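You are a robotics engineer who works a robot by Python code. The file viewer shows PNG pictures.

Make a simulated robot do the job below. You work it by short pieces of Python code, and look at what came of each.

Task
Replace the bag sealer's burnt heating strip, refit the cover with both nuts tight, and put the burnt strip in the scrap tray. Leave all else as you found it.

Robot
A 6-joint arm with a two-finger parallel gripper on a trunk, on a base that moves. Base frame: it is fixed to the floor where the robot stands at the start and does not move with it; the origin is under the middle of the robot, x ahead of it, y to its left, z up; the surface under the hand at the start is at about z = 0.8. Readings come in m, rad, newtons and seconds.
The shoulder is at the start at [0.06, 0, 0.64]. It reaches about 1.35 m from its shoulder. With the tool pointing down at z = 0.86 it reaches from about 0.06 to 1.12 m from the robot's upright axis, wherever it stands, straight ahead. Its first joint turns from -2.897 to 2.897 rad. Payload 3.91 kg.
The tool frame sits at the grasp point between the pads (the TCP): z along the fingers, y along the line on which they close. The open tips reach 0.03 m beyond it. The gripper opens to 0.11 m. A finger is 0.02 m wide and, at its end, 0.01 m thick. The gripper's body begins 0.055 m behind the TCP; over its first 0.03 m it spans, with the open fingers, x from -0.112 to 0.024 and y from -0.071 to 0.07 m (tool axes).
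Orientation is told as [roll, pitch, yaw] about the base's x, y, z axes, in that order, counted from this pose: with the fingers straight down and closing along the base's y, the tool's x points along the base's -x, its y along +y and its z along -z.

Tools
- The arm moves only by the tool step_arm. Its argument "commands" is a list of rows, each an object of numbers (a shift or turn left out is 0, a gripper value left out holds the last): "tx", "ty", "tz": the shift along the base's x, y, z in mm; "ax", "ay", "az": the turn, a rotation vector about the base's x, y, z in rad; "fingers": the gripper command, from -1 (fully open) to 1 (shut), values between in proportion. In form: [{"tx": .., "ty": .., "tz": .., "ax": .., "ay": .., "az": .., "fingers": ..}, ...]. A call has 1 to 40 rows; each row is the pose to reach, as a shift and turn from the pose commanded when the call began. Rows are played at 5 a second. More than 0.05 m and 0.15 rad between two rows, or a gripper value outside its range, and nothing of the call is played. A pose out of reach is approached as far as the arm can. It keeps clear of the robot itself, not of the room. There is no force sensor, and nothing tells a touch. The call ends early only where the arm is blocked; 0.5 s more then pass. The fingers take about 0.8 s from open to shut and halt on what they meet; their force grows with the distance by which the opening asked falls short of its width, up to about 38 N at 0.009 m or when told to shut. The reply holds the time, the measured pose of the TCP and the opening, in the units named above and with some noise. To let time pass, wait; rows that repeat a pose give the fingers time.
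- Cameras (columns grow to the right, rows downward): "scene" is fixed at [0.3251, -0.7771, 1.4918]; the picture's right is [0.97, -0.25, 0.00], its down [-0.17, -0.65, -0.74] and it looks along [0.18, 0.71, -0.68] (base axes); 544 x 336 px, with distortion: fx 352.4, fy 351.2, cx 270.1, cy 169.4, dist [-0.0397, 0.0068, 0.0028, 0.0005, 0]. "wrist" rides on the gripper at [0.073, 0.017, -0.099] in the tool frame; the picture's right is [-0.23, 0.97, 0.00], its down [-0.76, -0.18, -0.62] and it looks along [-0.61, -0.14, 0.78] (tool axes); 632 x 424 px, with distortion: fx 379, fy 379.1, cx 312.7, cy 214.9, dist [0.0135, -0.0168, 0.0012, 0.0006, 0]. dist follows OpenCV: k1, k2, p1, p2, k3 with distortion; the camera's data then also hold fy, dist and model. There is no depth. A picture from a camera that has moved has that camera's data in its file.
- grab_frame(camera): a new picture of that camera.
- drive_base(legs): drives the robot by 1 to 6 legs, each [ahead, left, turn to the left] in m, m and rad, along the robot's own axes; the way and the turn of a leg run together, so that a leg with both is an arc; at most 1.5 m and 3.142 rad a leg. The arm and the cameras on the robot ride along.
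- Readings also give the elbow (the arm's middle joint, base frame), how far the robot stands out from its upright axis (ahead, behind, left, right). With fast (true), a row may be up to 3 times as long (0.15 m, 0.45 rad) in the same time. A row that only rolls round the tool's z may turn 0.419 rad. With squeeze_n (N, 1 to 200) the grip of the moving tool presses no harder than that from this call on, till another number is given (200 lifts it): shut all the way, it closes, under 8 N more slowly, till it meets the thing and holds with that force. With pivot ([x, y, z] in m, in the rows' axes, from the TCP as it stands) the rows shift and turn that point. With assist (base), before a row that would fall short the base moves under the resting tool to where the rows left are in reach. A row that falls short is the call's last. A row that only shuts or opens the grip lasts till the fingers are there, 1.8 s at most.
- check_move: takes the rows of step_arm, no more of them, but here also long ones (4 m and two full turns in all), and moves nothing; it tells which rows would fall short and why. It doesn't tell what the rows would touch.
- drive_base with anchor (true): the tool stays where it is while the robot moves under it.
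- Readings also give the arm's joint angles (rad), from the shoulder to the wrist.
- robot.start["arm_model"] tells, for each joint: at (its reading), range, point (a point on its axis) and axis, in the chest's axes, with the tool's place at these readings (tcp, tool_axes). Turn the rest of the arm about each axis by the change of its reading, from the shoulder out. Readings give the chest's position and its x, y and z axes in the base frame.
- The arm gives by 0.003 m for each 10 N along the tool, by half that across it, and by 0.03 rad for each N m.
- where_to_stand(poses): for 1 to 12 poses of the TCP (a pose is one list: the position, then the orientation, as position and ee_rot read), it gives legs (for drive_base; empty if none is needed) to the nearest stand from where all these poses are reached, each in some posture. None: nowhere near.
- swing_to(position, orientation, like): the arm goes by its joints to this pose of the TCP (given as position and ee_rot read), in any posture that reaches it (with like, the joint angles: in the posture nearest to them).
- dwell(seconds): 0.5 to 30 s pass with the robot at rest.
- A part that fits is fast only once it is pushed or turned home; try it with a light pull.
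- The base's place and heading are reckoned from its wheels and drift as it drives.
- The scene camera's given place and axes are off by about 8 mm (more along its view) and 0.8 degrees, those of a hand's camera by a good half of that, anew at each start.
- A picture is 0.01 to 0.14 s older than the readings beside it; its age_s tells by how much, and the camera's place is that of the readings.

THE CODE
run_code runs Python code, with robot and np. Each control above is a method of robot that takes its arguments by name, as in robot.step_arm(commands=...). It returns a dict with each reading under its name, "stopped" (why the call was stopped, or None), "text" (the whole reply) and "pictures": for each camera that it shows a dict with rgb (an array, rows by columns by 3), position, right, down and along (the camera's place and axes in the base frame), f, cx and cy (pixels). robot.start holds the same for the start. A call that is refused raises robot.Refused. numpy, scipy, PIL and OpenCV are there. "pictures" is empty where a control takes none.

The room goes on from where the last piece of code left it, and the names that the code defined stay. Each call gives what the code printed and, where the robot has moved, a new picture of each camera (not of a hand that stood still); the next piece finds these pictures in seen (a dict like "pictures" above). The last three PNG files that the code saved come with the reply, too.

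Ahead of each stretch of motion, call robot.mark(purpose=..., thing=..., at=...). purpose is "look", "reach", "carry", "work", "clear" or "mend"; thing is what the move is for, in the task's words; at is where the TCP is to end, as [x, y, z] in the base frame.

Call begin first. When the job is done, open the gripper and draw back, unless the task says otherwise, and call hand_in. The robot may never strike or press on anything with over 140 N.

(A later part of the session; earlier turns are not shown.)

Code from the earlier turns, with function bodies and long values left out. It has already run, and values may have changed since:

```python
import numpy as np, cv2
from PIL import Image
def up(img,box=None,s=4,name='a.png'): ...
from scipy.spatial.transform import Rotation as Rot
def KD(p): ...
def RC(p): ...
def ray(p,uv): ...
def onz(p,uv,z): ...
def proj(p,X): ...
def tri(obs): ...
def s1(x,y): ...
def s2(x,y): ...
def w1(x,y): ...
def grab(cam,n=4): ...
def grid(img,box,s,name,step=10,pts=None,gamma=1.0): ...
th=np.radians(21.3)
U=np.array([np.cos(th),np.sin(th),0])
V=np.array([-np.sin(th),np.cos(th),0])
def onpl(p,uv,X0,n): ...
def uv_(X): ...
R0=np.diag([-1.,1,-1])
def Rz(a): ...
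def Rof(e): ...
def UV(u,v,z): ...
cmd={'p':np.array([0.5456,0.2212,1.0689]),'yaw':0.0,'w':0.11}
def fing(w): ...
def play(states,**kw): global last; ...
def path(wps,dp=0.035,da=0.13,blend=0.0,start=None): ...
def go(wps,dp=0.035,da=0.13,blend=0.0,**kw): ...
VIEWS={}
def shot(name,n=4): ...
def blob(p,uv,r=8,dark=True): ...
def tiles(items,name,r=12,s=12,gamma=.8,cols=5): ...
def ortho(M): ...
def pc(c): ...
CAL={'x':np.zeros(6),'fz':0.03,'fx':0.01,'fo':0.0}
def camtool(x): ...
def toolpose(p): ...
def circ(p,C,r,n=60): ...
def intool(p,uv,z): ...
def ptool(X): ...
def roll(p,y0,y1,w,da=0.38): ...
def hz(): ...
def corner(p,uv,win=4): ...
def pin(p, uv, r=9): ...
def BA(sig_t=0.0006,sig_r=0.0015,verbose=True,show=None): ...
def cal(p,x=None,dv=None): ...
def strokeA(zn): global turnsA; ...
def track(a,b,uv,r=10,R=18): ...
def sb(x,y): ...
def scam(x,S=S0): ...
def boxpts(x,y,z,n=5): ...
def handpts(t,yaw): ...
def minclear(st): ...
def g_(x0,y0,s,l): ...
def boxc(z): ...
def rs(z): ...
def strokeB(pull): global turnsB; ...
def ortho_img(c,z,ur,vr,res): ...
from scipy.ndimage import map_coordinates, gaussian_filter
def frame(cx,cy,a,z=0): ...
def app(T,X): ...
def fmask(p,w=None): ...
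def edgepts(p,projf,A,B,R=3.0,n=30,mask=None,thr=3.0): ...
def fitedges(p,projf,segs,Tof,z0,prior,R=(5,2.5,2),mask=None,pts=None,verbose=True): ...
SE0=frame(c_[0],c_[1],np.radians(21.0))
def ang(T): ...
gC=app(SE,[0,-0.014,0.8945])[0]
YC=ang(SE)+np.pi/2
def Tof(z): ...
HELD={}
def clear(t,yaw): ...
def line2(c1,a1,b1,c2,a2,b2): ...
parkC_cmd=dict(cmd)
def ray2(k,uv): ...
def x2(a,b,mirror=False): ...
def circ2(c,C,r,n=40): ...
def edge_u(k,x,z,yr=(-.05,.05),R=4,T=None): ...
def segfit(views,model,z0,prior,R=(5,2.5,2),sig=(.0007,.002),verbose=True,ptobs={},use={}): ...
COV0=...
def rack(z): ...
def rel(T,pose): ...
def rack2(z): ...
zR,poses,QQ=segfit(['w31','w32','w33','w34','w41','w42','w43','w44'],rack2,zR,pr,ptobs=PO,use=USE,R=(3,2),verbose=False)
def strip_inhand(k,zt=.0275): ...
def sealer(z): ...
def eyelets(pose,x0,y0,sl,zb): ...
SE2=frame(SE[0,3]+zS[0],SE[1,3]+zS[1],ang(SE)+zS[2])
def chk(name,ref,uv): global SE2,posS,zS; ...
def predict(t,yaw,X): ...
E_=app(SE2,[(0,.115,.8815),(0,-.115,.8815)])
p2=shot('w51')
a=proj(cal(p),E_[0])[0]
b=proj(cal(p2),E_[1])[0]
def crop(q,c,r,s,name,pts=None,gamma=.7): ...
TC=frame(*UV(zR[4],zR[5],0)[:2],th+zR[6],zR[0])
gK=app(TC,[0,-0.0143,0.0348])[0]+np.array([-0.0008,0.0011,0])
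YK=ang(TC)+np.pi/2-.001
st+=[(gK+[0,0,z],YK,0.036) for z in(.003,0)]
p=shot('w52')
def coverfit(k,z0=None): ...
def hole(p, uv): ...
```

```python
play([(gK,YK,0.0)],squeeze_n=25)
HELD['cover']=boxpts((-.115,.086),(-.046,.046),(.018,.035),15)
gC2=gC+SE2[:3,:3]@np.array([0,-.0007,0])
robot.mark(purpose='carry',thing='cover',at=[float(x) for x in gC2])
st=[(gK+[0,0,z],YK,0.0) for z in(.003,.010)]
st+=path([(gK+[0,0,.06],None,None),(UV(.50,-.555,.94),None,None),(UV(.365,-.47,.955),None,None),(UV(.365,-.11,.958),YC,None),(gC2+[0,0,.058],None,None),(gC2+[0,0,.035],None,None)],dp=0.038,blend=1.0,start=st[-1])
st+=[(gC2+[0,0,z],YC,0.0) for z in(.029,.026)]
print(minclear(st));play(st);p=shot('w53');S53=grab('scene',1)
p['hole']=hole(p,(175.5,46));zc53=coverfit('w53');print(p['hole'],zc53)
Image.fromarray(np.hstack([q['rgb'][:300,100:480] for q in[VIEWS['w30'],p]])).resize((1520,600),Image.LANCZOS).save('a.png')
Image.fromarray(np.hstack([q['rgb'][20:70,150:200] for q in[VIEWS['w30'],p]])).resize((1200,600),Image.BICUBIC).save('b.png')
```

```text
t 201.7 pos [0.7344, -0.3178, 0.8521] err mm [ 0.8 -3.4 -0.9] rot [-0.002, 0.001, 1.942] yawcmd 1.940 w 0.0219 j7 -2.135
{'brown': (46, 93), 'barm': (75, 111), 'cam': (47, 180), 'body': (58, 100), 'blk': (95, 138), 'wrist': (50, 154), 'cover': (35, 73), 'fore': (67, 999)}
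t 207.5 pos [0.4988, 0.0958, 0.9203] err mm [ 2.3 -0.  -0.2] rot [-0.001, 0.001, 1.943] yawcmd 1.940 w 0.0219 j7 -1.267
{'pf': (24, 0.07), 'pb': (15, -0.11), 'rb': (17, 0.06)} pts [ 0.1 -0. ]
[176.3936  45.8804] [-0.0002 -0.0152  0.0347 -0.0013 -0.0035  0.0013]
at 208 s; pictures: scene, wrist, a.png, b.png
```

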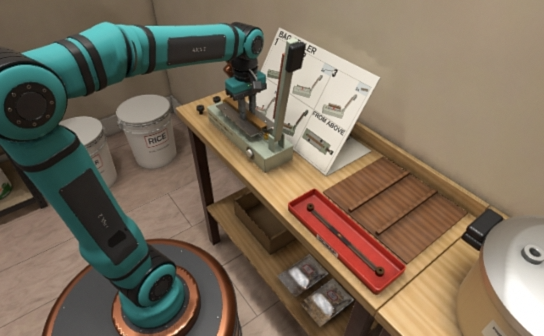

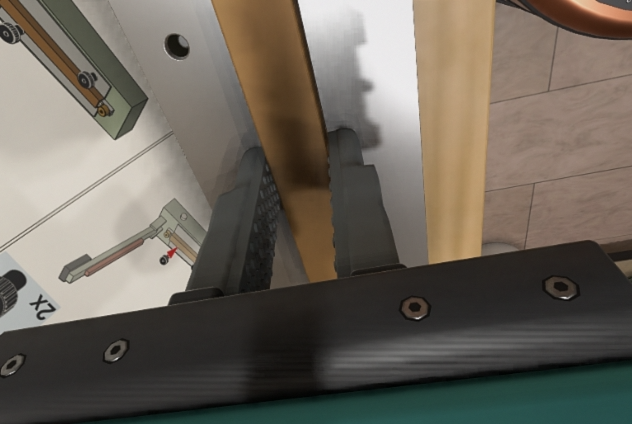

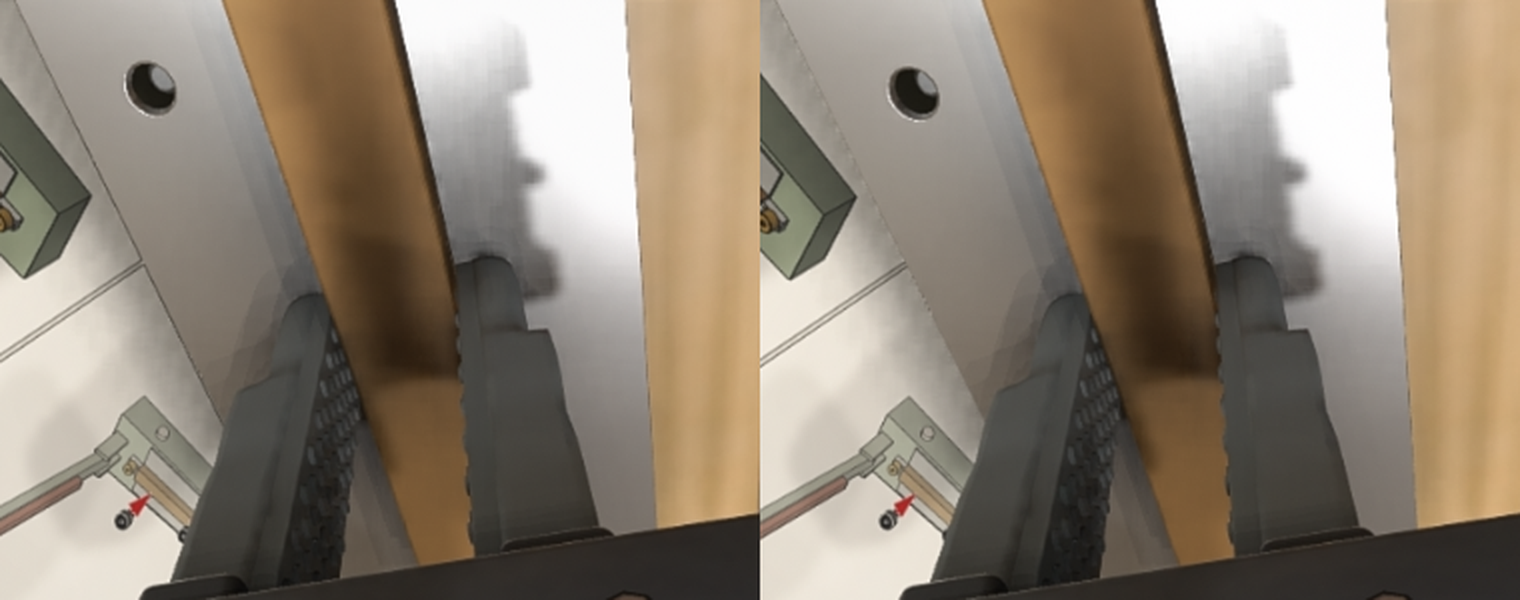

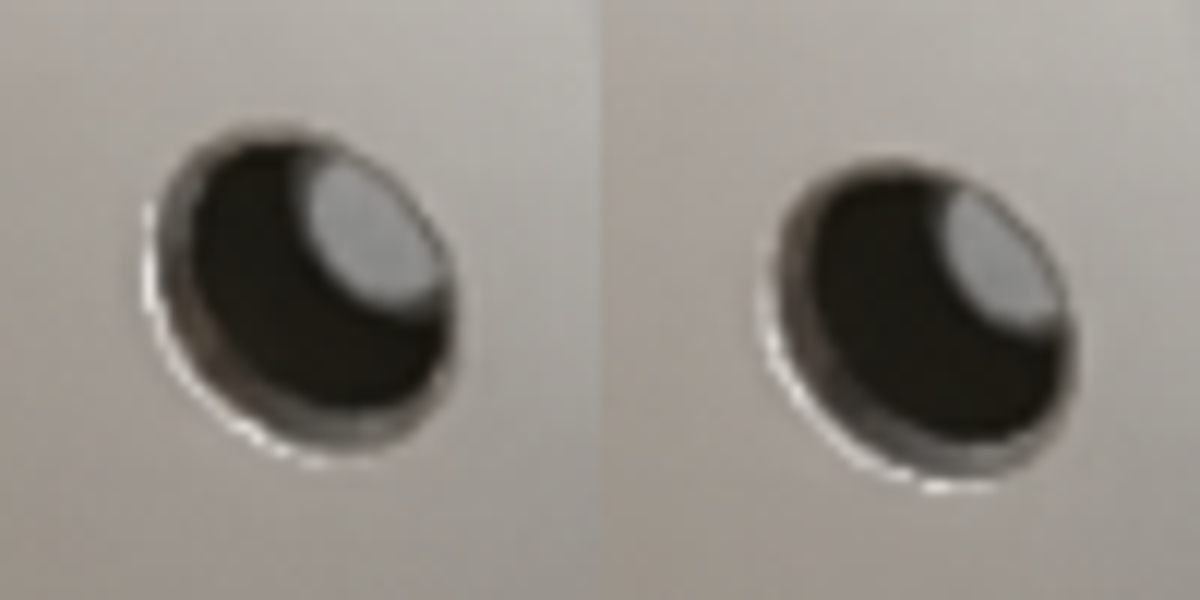

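```python
gC2=gC2+SE2[:3,:3]@np.array([-.0003,0,0])
r=play([(gC2+[0,0,z],YC,0.0) for z in(.023,.020,.017,.014,.012)]);p=shot('w54');g=toolpose(p)[0][2]-cmd['p'][2]
p['hole']=np.array(VIEWS['w53']['hole']);print(g,coverfit('w54'))
if g<.0022 and np.abs(r['ee_rot'][:2]).max()<.012:
    r=play([(gC2+[0,0,z],YC,0.0) for z in(.009,.006,.003,.0005,-.001)]);p=shot('w55');print(toolpose(p)[0]-cmd['p'],toolpose(p)[0])
Image.fromarray(np.hstack([q['rgb'][:300,100:480] for q in[VIEWS['w29'],p]])).resize((1520,600),Image.LANCZOS).save('a.png')
S55=grab('scene',1);grid(S55['rgb'],(195,70,305,165),10,'b.png',gamma=.8)
```

```text
t 208.9 pos [0.4971, 0.0955, 0.9075] err mm [ 0.9 -0.2  1. ] rot [-0.001, 0.001, 1.943] yawcmd 1.940 w 0.0219 j7 -1.267
{'pf': (20, 0.04), 'pb': (15, 0.15), 'rb': (17, -0.05)} pts [ 0.1 -0. ]
0.0008216231607749425 [-0.0003 -0.0153  0.0348 -0.0002 -0.0048  0.0004]
t 210.1 pos [0.4962, 0.0952, 0.8938] err mm [-0.  -0.5  0.3] rot [-0.003, -0.001, 1.942] yawcmd 1.940 w 0.0219 j7 -1.265
[ 0.0002 -0.0006  0.0002] [0.4965 0.0951 0.8937]
at 210 s; pictures: scene, wrist, a.png, b.png
```

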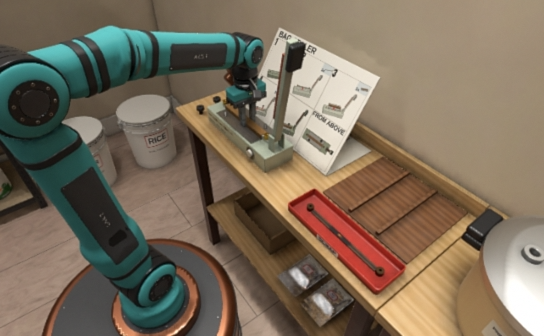

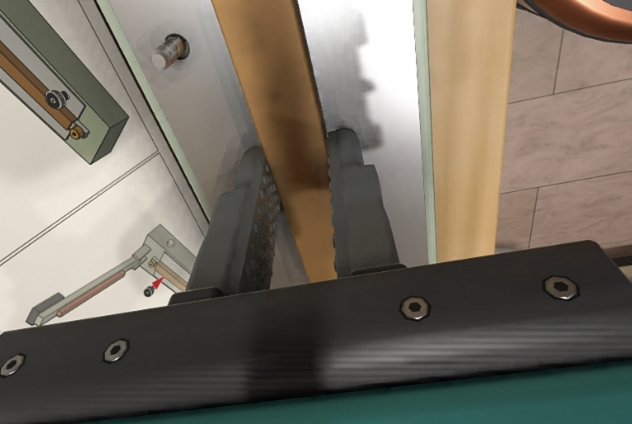

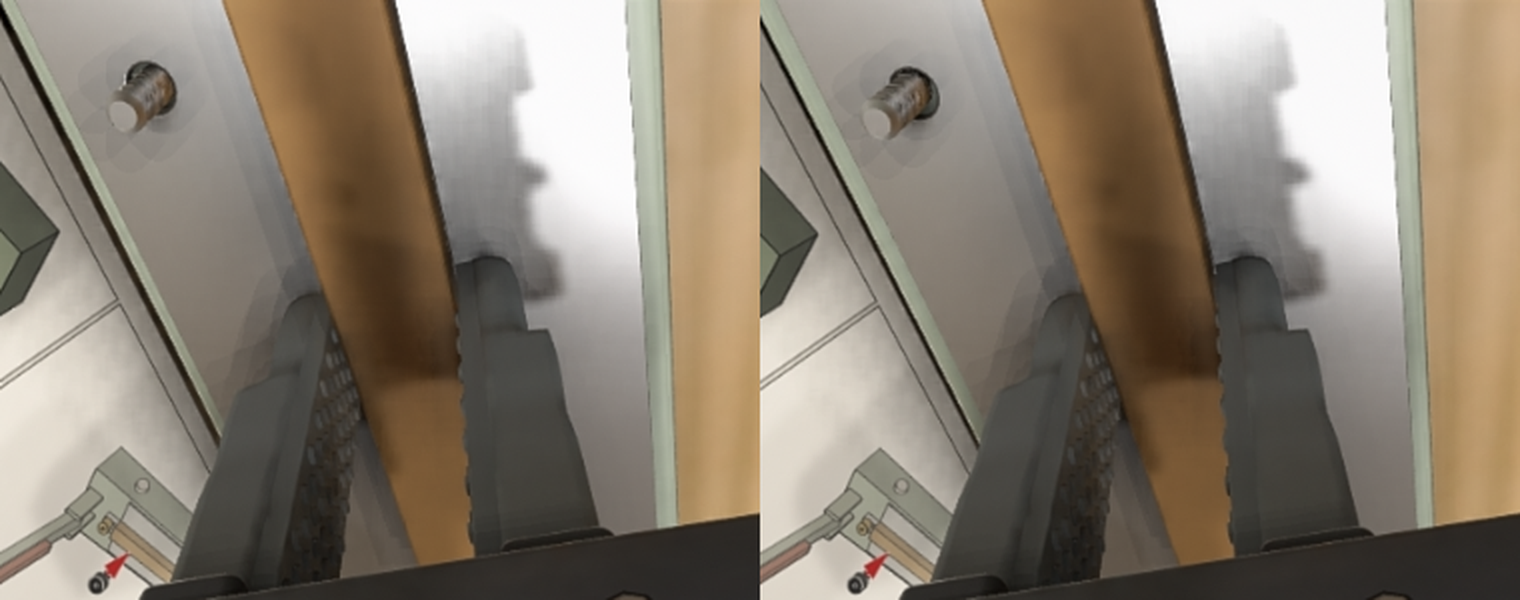

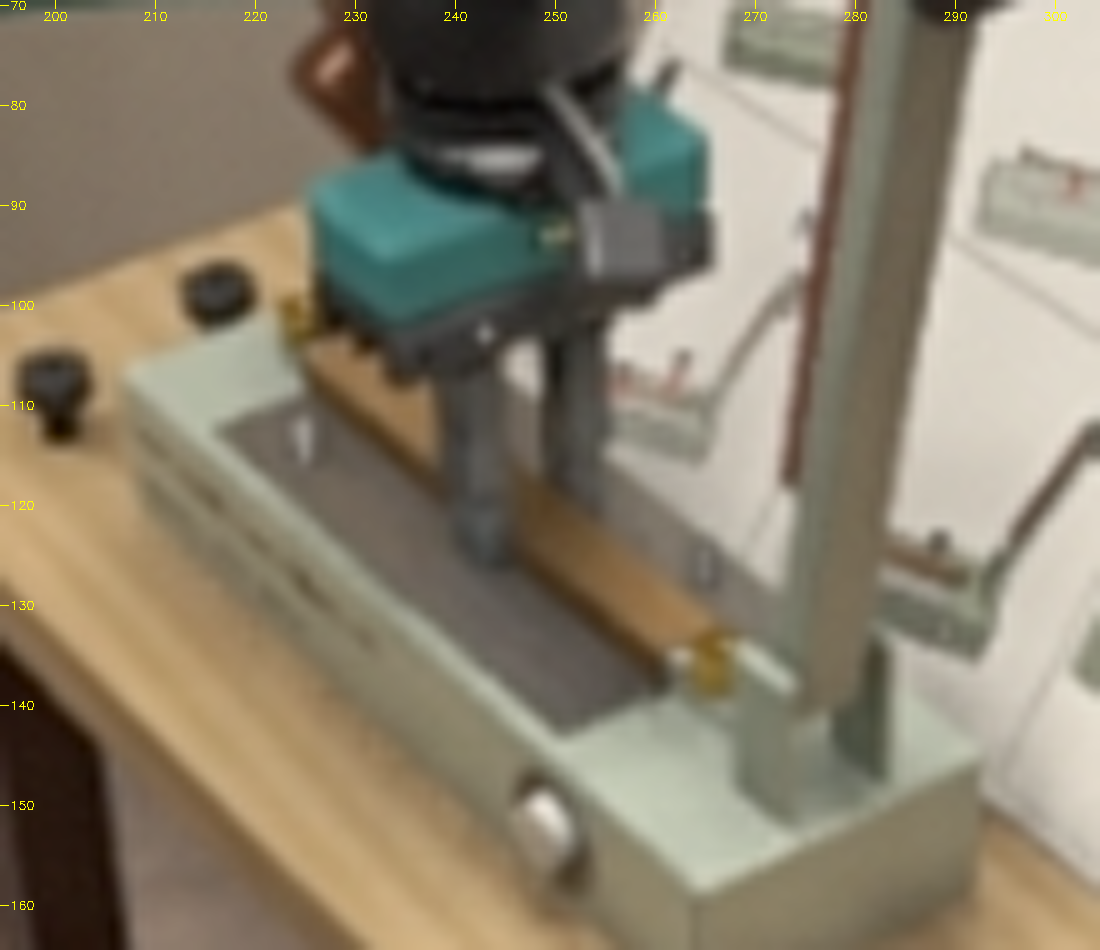

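```python
HELD.clear()
M=SE2@np.linalg.inv(SE0);c=cal(VIEWS['w26'])
pkA=app(M,onz(c,(393.5,18.3),.8295))[0];pkB=app(M,onz(c,(278,74.2),.8295))[0];print(uv_(pkA),uv_(pkB),uv_(app(M,onz(cal(VIEWS['w18']),(305.2,118),.8295))[0]))
p0=cmd['p'].copy()
robot.mark(purpose='clear',thing='cover',at=[float(x) for x in p0+[0,0,.04]])
st=[(p0+[0,0,.001],YC,0.0),(p0+[0,0,.001],YC,0.04),(p0+[0,0,.012],YC,0.04),(p0+[0,0,.034],YC,0.04)];play(st);p=shot('w56')
robot.mark(purpose='reach',thing='front cover nut',at=[float(x) for x in pkA+[0,0,.0203]])
st=path([(p0+[0,0,.052]+.02*V,YC+.1,0.045),(np.r_[pkA[:2],.94],2.75,None),(np.r_[pkA[:2],.872],2.85,0.042)],dp=0.035,da=.135,blend=.8)
print(minclear(st));play(st);p=shot('w57');c=cal(p)
h=blob(p,proj(c,pkA)[0],10,dark=False);print(h,proj(c,pkA),onz(c,h,.8295),pkA,toolpose(p)[0]-cmd['p'])
grid(p['rgb'],(200,60,420,260),5,'a.png',step=20,gamma=.7,pts=np.vstack([circ2(c,onz(c,h,.8295),.0133),[h]]))
```

```text
[0.45   0.1357 0.8295] [0.525  0.1512 0.8295] [0.4493 0.1373 0.8295]
t 211.6 pos [0.4963, 0.0956, 0.9287] err mm [ 0.1 -0.1  1.2] rot [-0.001, -0.001, 1.943] yawcmd 1.940 w 0.04 j7 -1.267
{'brown': (209, 107), 'barm': (192, 157), 'cam': (61, 131), 'body': (125, 108), 'blk': (177, 148), 'wrist': (113, 162), 'fore': (118, 999)}
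t 214.6 pos [0.3702, 0.2887, 0.8709] err mm [ 0.3 -1.2 -1.1] rot [0.0, 0.0, 2.85] yawcmd 2.850 w 0.043 j7 -1.742
[300.1999 135.3018] [[300.9385 147.0347]] [0.3747 0.2874 0.8295] [0.3699 0.2899 0.8295] [ 0.0001 -0.0014 -0.    ]
at 215 s; pictures: scene, wrist, a.png
```

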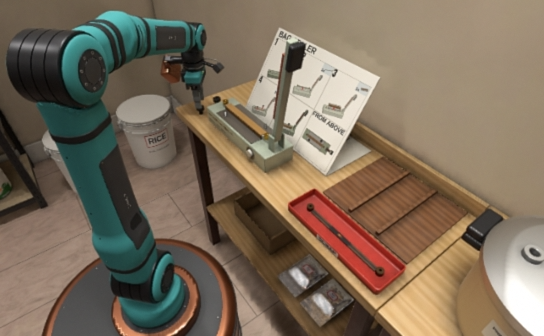

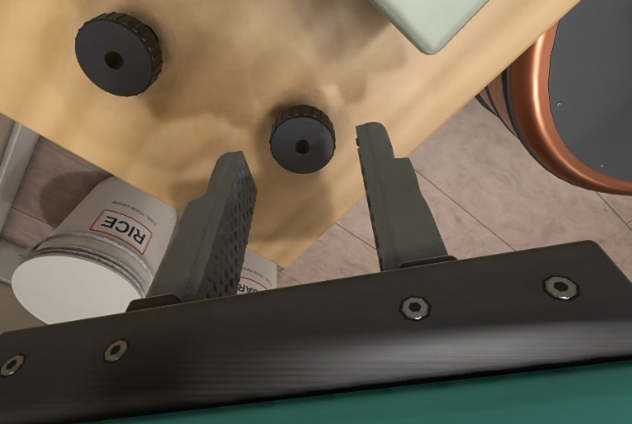

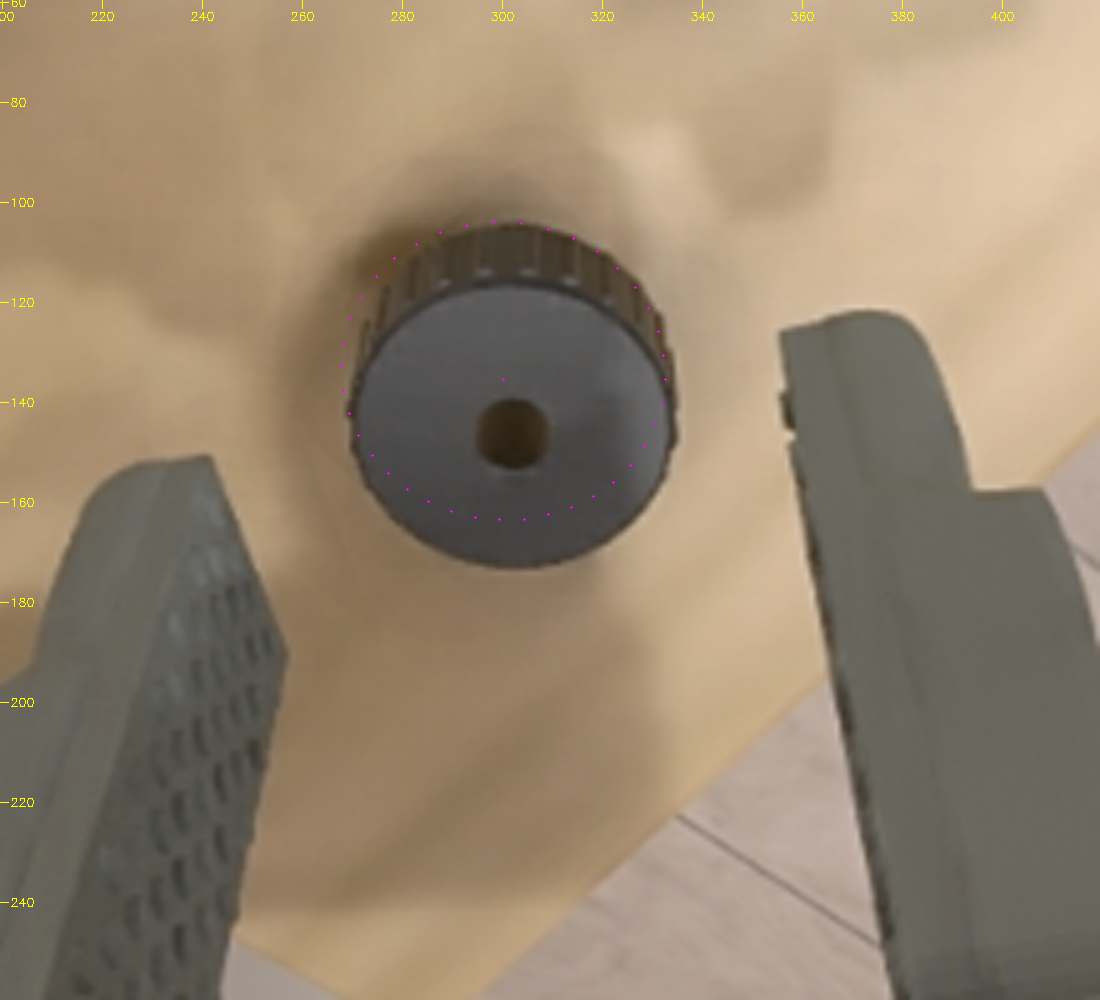

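```python
def nuthole(p,uv,r=12):
    im=p['rgb'].astype(float);x,y=int(round(uv[0])),int(round(uv[1]))
    yy,xx=np.mgrid[-r:r+1,-r:r+1];ring=(xx**2+yy**2<=r*r)&(xx**2+yy**2>=(r-1.5)**2)
    bg=np.median(im[y-r:y+r+1,x-r:x+r+1][ring],0)
    d=np.linalg.norm((im-bg)*[.7,.7,1.3],axis=2);q={'rgb':np.repeat(np.minimum(d,np.percentile(d[y-4:y+5,x-4:x+5],20))[...,None],3,2)}
    return blob(q,uv,r,dark=False)
h=nuthole(p,(302,146));X=onz(c,h,.8295);t=toolpose(p)[0];print(h,X,X-t)
g=cmd['p']+np.r_[(X-t)[:2],0];g[2]=0.8500
st=path([(g,None,0.036)],dp=0.011)+[(g,cmd['yaw'],0.0)]
play(st,squeeze_n=30);p=shot('w58');h=nuthole(p,(302,174),13);print(h,intool(p,h,.0204),toolpose(p)[0])
grid(p['rgb'],(200,60,420,260),5,'a.png',step=20,gamma=.7,pts=[h])
```

```text
[302.0783 146.5393] [0.3699 0.2894 0.8295] [-0.0001  0.0009 -0.0425]
t 216.7 pos [0.3701, 0.291, 0.8507] err mm [0.3 0.2 0.7] rot [0.005, -0.002, 2.851] yawcmd 2.850 w 0.0263 j7 -1.742
[303.3713 174.5083] [-0.0006  0.0001  0.0204] [0.37   0.2909 0.8502]
at 217 s; pictures: scene, wrist, a.png
```

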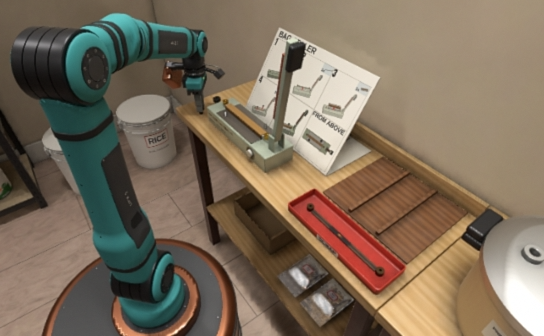

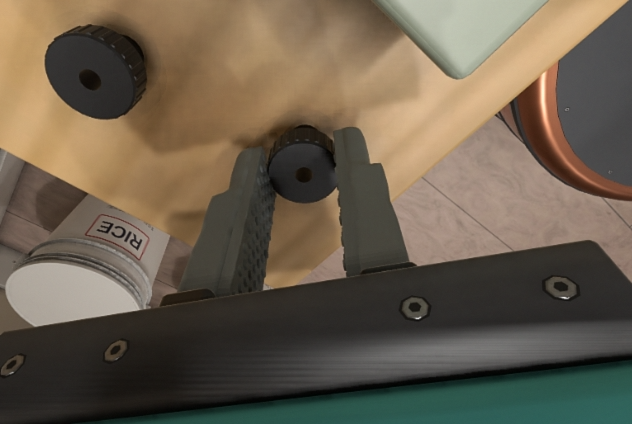

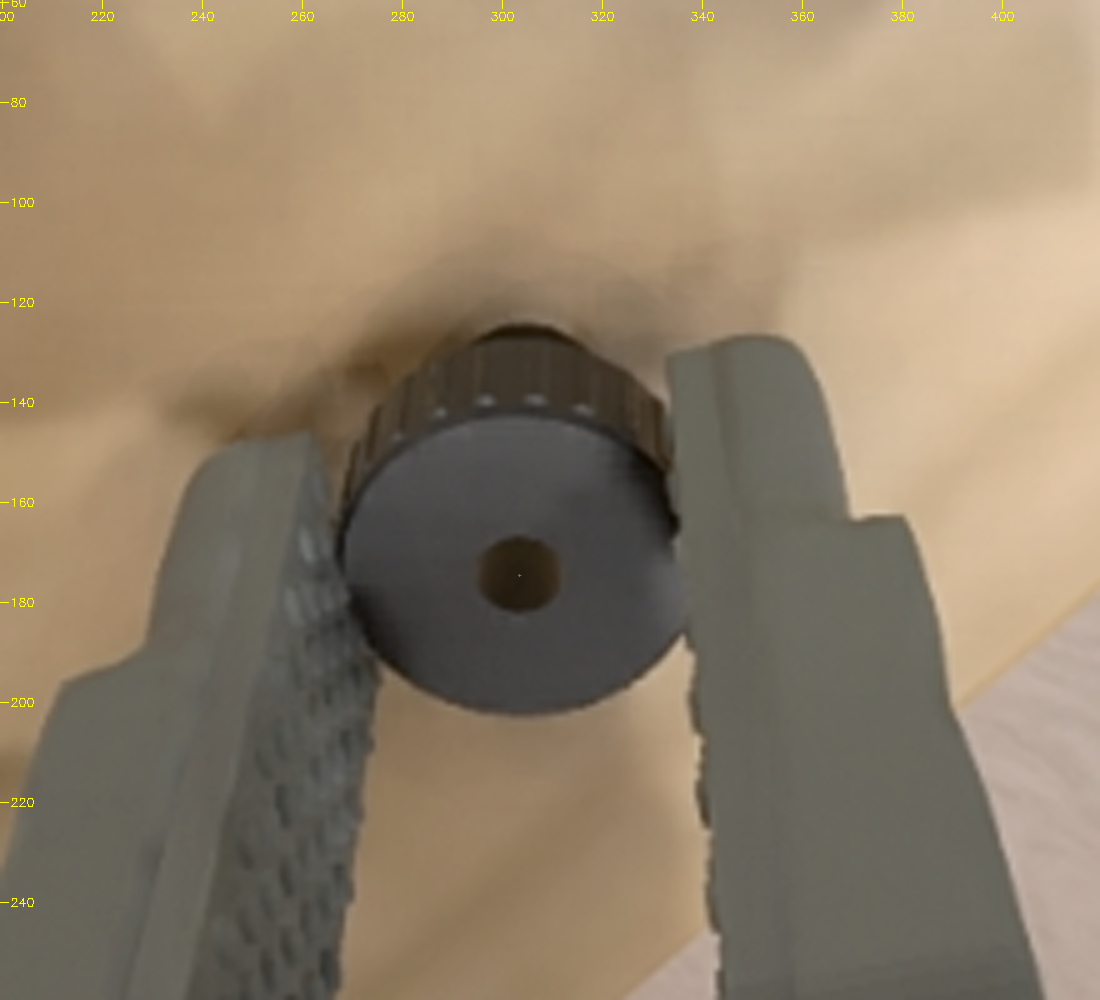

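```python
sA=app(SE2,[-.031,.0651,0])[0];sB=app(SE2,[.031,-.0651,0])[0];print(sA,sB)
OFF=np.array([-0.0004,0.0005,0])
robot.mark(purpose='carry',thing='front cover nut',at=[float(x) for x in sA+[0,0,.915]])
p0=cmd['p'].copy()
st=path([(p0+[0,0,.02],None,None),(p0+[0,0,.11],3.2,None),(sA+OFF+[0,0,.962],3.65,None),(sA+OFF+[0,0,.950],3.7,None)],dp=0.03,da=.13,blend=.7)
print(minclear(st));play(st);p=shot('w59');c=cal(p)
pts=proj(c,app(SE2,[(-.031,.0651,.8787),(-.031,.0651,.8612),(0,.1149,.882)]));print(pts,nuthole(p,(303,174),13))
grid(p['rgb'],(130,0,400,220),5,'a.png',step=20,gamma=.7,pts=pts)
```

```text
[0.4393 0.1596 0.    ] [0.544  0.0605 0.    ]
{'brown': (225, 234), 'barm': (228, 237), 'cam': (210, 126), 'body': (160, 160), 'blk': (199, 210), 'wrist': (185, 182), 'fore': (181, 999)}
t 219.3 pos [0.4381, 0.1594, 0.9504] err mm [-0.8 -0.7  0.4] rot [-0.001, 0.006, -2.582] yawcmd 3.700 w 0.0263 j7 -2.843
[[305.6828 115.0992]
 [306.2588 101.4313]
 [184.6993  52.7959]] [304.3455 178.6235]
at 219 s; pictures: scene, wrist, a.png
```

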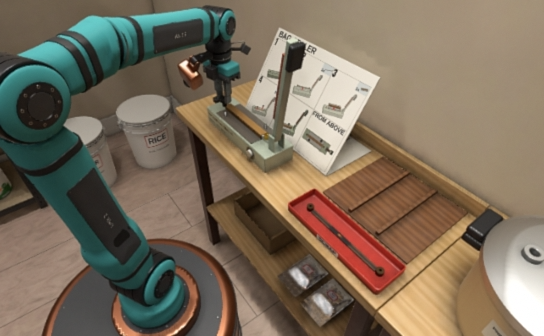

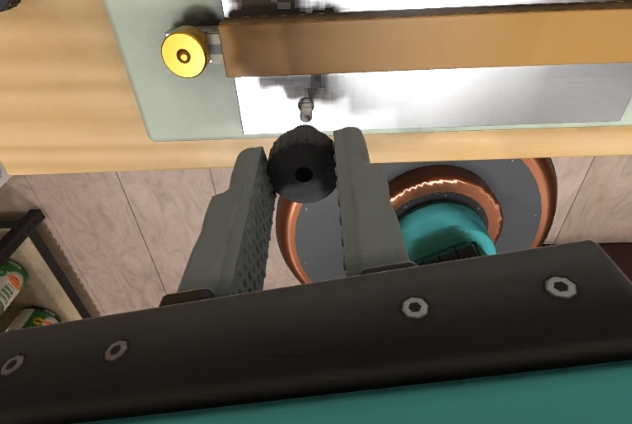

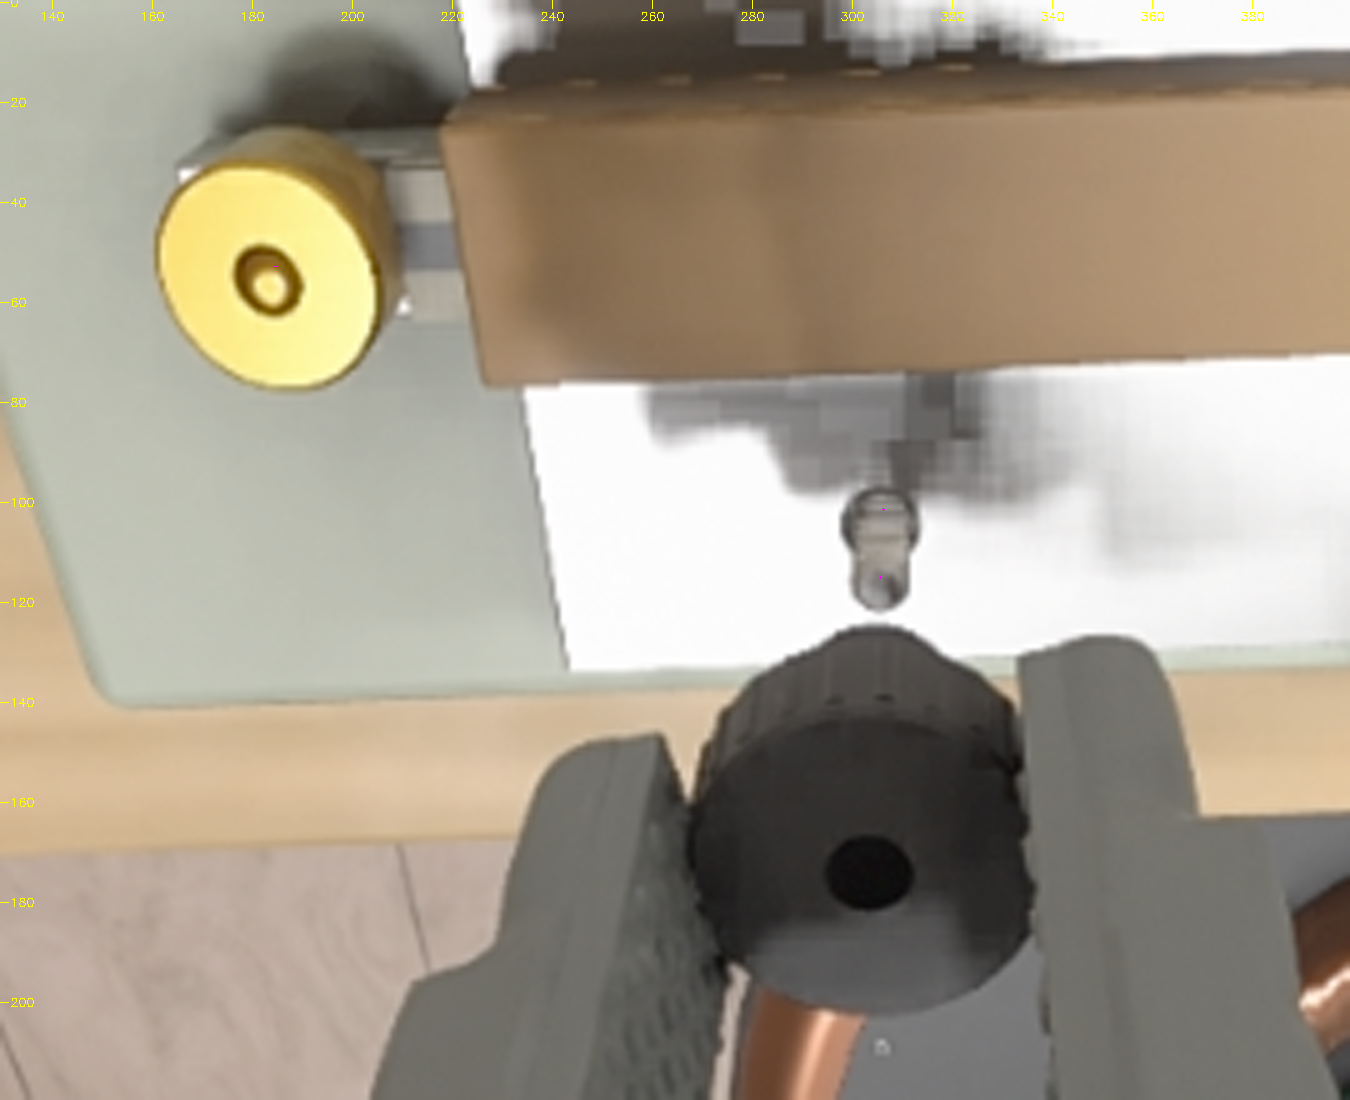

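```python
t,Rt=toolpose(p)
def target(p,uv,zt=.8787,nut=(-.0005,0.0)):
    t,Rt=toolpose(p);X=onz(cal(p),uv,zt);foot=t+Rt@np.array([nut[0],nut[1],.05]);return (X-foot)[:2],X
d,X=target(p,(305.6,116.8));print(d,X,t)
gA2=cmd['p']+np.r_[d,0];gA2[2]=0
r=play([(gA2+[0,0,z],3.7,0.0) for z in(.944,.938,.933,.930,.927,.924)]);z=hz();print(z,cmd['p'])
if z[2]-cmd['p'][2]<.002:
    r=play([(gA2+[0,0,z],3.7,0.0) for z in(.920,.917,.915,.914)]);z=hz();print(z,cmd['p'])
p=shot('w60');print(blob(p,(303,174),12))
grid(p['rgb'],(130,0,400,220),5,'a.png',step=20,gamma=.7)
```

```text
[0.0007 0.0001] [0.4385 0.1594 0.8787] [0.438  0.1594 0.9503]
t 220.9 pos [0.4405, 0.16, 0.9238] err mm [ 0.9 -0.2 -0.2] rot [-0.001, 0.004, -2.584] yawcmd 3.700 w 0.0263 j7 -2.843
[0.4402 0.1602 0.9238] [0.4396 0.1602 0.924 ]
t 221.9 pos [0.4402, 0.1604, 0.9161] err mm [0.6 0.2 2.1] rot [0.001, 0.006, -2.584] yawcmd 3.700 w 0.0263 j7 -2.841
[0.4402 0.1597 0.916 ] [0.4396 0.1602 0.914 ]
[303.3205 173.7563]
at 222 s; pictures: scene, wrist, a.png
```

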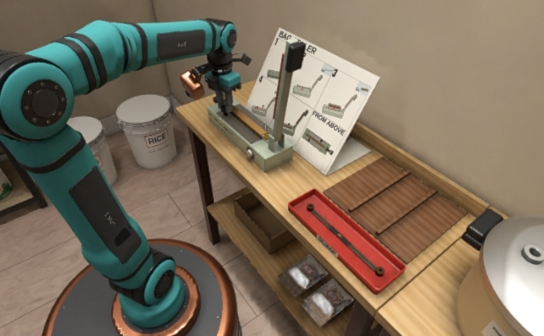

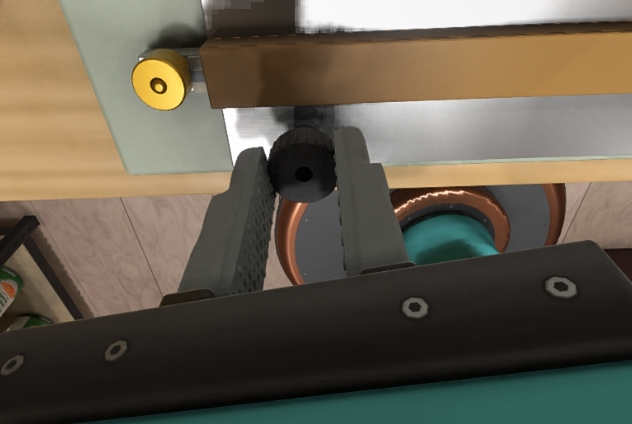

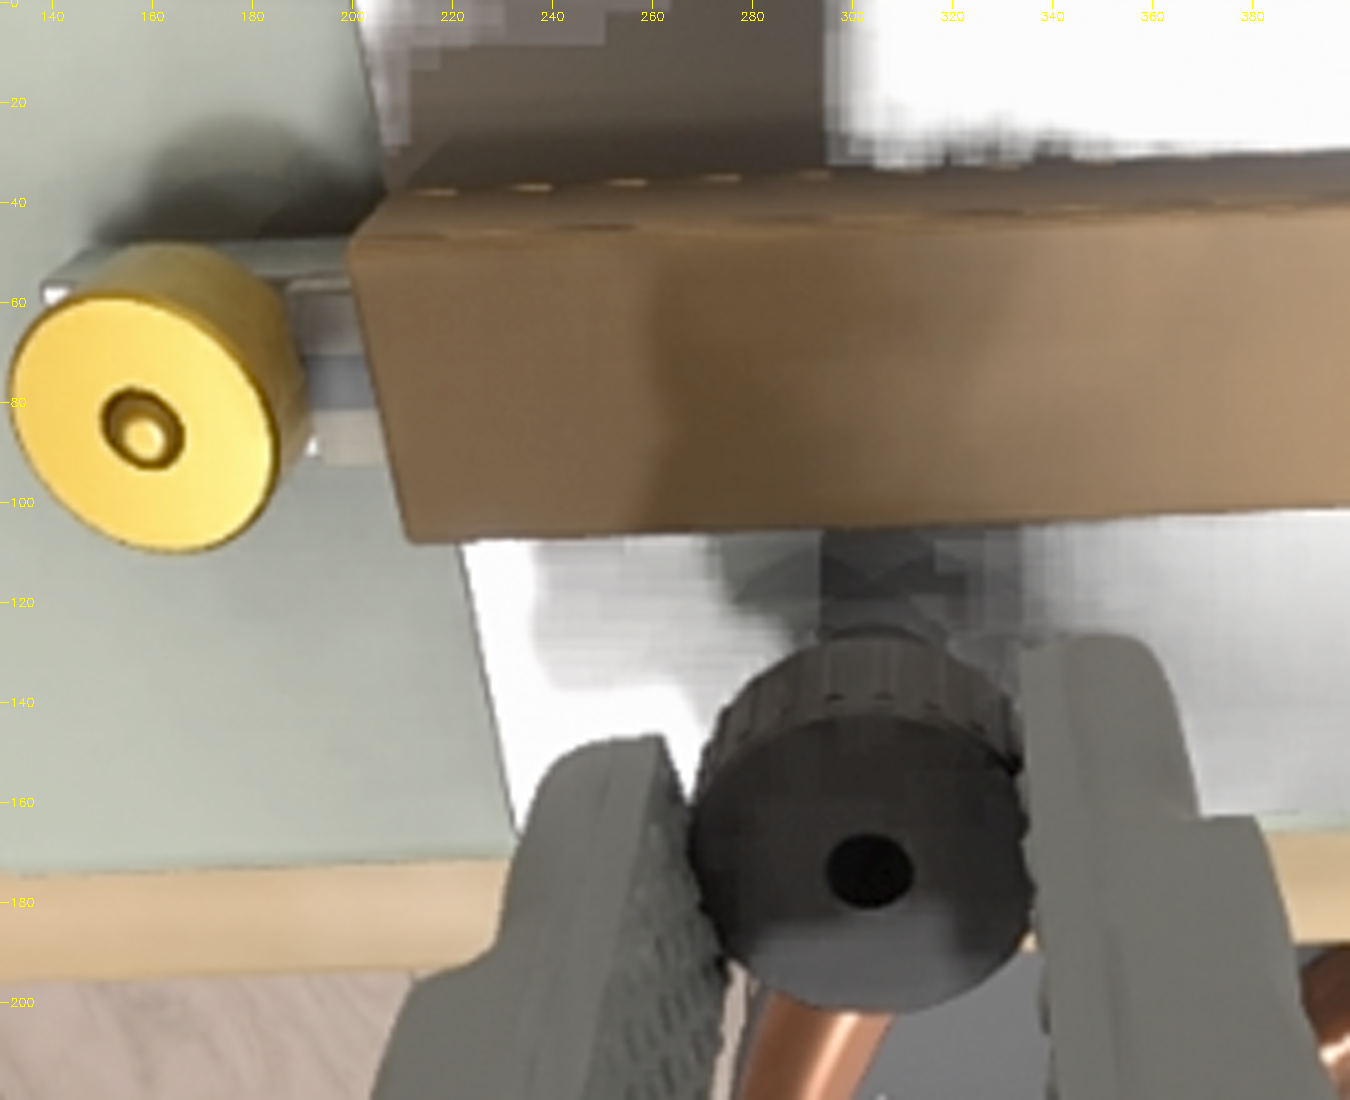

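```python
robot.mark(purpose='work',thing='front cover nut',at=[float(x) for x in sA+[0,0,.911]])
r=play(roll(cmd['p'],3.7,-2.0,0.0,0.3));tA=5.7
p=shot('w61');print(toolpose(p)[0],blob(p,(303,174),12))
def heightfit(k,stud,R=(6,3,2)):
    """hand pose against the cover; nut-top height from the ray through its hole"""
    p=VIEWS[k];t,Rt=toolpose(p);Rc,Pc=camtool(CAL['x']);h=blob(p,(303,174),12)
    T0=COVT
    def Tof(z):
        T=np.eye(4);R=Rot.from_rotvec(z[3:]).as_matrix()@Rt;T[:3,:3]=R.T;T[:3,3]=-R.T@(t+z[:3]);return T@T0
    m=fmask(p).astype(np.uint8);cv2.circle(m,(303,165),48,0,-1)
    z,Q=fitedges(p,ptool,{n:COV0[n] for n in['pf','pb','Af','Ab','Bf','Bb'] if n in COV0}|{n:COV0[n] for n in HF},Tof,np.zeros(6),np.array([.0007]*3+[.002]*3),R=R,mask=m>0,verbose=False)
    t2=t+z[:3];R2=Rot.from_rotvec(z[3:]).as_matrix()@Rt
    q=dict(p);q['pose']=(t2,R2);o,d=ray(cal(q),h);s=((stud-o)[:2]@d[:2])/(d[:2]@d[:2])
    return t2,o+s*d
HF=[]
COVT=SE2@frame(-.0006,0,0,.8597)
for k in['w60','w61']:print(k,heightfit(k,sA))
grid(p['rgb'],(130,0,400,220),5,'a.png',step=20,gamma=.7)
```

```text
t 226.6 pos [0.4396, 0.1606, 0.9156] err mm [-0.   0.4  1.6] rot [-0.002, 0.001, -1.995] yawcmd -2.000 w 0.0258 j7 2.85
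[0.4394 0.1601 0.9152] [303.1403 173.8866]
w60 (array([0.4401, 0.1601, 0.9161]), array([0.4393, 0.1596, 0.8943]))
w61 (array([0.4403, 0.1605, 0.9122]), array([0.4396, 0.1594, 0.89  ]))
at 227 s; pictures: scene, wrist, a.png
```

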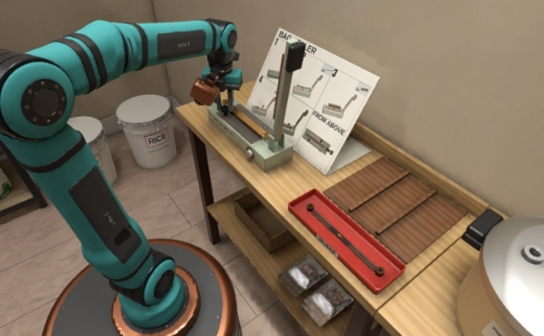

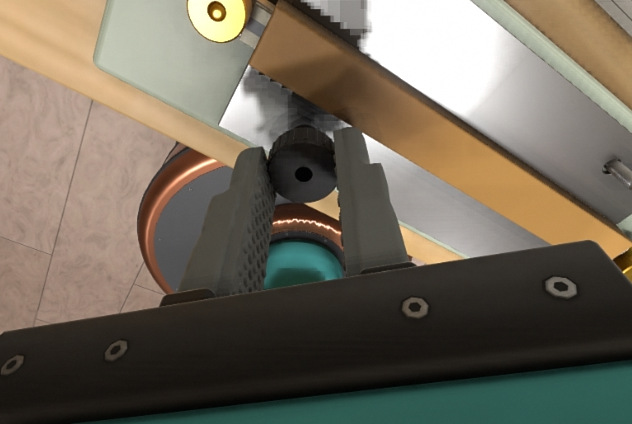

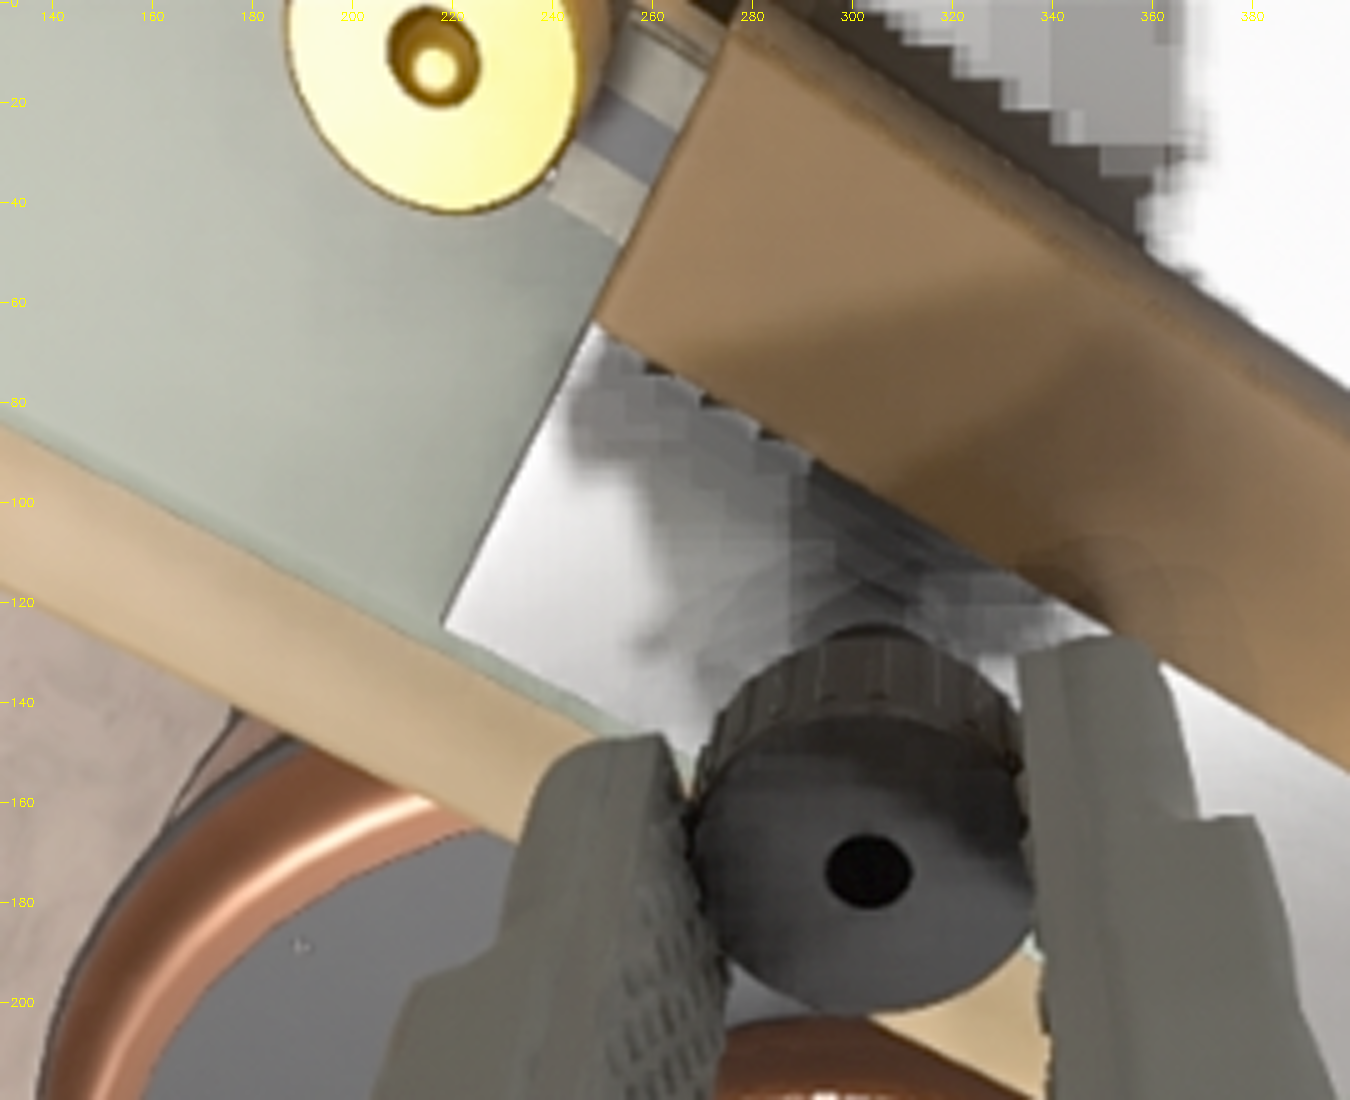

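```python
gA2=np.r_[cmd['p'][:2],0];YAH,YAL=3.7,-2.0
def nutz(turn): return 0.9153-turn/2/np.pi*.001
def regripA():
    y=cmd['yaw'];p0=cmd['p'].copy();g1=gA2+[0,0,nutz(tA)]
    st=[(p0,y,0.036),(g1,y+.12,0.036)]+roll(g1,y+.12,YAH,0.036,0.4)+[(g1,YAH,0.0)]
    return st,g1
for i in range(3):
    st,g1=regripA();g2=g1-[0,0,.001]
    st+=[(g2,YAH-.12,0.0)]+roll(g2,YAH-.12,YAL,0.0,0.36 if i<2 else .3)
    r=play(st);tA+=YAH-YAL;k='w6%d'%(i+2);p=shot(k);h=blob(p,(303,174),12)
    print('turns %.2f'%(tA/2/np.pi),toolpose(p)[0],h,[np.round(track(VIEWS['w61'],p,uv,10,8)[0]-uv,2) for uv in[(216,14),(218,124),(98,62),(612,166),(248,64)]])
    if abs(r['ee_rot'][2]-YAL)>.013 or r['stopped']:break
grid(p['rgb'],(130,0,400,220),5,'a.png',step=20,gamma=.7)
```

```text
t 235.6 pos [0.4393, 0.1612, 0.9125] err mm [-0.3  1.  -0.9] rot [-0.001, 0.001, -2.003] yawcmd -2.000 w 0.0258 j7 2.859
turns 1.81 [0.4395 0.1607 0.9129] [303.3083 176.7686] [array([-2.41,  3.51]), array([-0.81,  3.56]), array([-2.54,  4.27]), array([4.33, 0.79]), array([-1.03,  2.97])]
t 244.6 pos [0.4395, 0.1595, 0.9127] err mm [-0.1 -0.7  0.2] rot [0.0, 0.002, -1.998] yawcmd -2.000 w 0.0259 j7 2.854
turns 2.72 [0.4396 0.1594 0.9123] [303.0178 175.9423] [array([-2.75,  2.11]), array([-1.72,  3.38]), array([-4.09,  2.62]), array([5.09, 2.64]), array([-1.52,  2.63])]
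t 254.1 pos [0.4397, 0.1606, 0.9119] err mm [0.1 0.4 0.3] rot [0.001, 0.004, -2.0] yawcmd -2.000 w 0.0261 j7 2.857
turns 3.63 [0.4396 0.1602 0.9117] [303.3083 176.4836] [array([-2.93,  4.25]), array([-1.68,  5.22]), array([-4.18,  4.84]), array([5.74, 3.58]), array([-1.65,  4.87])]
at 254 s; pictures: scene, wrist, a.png
```

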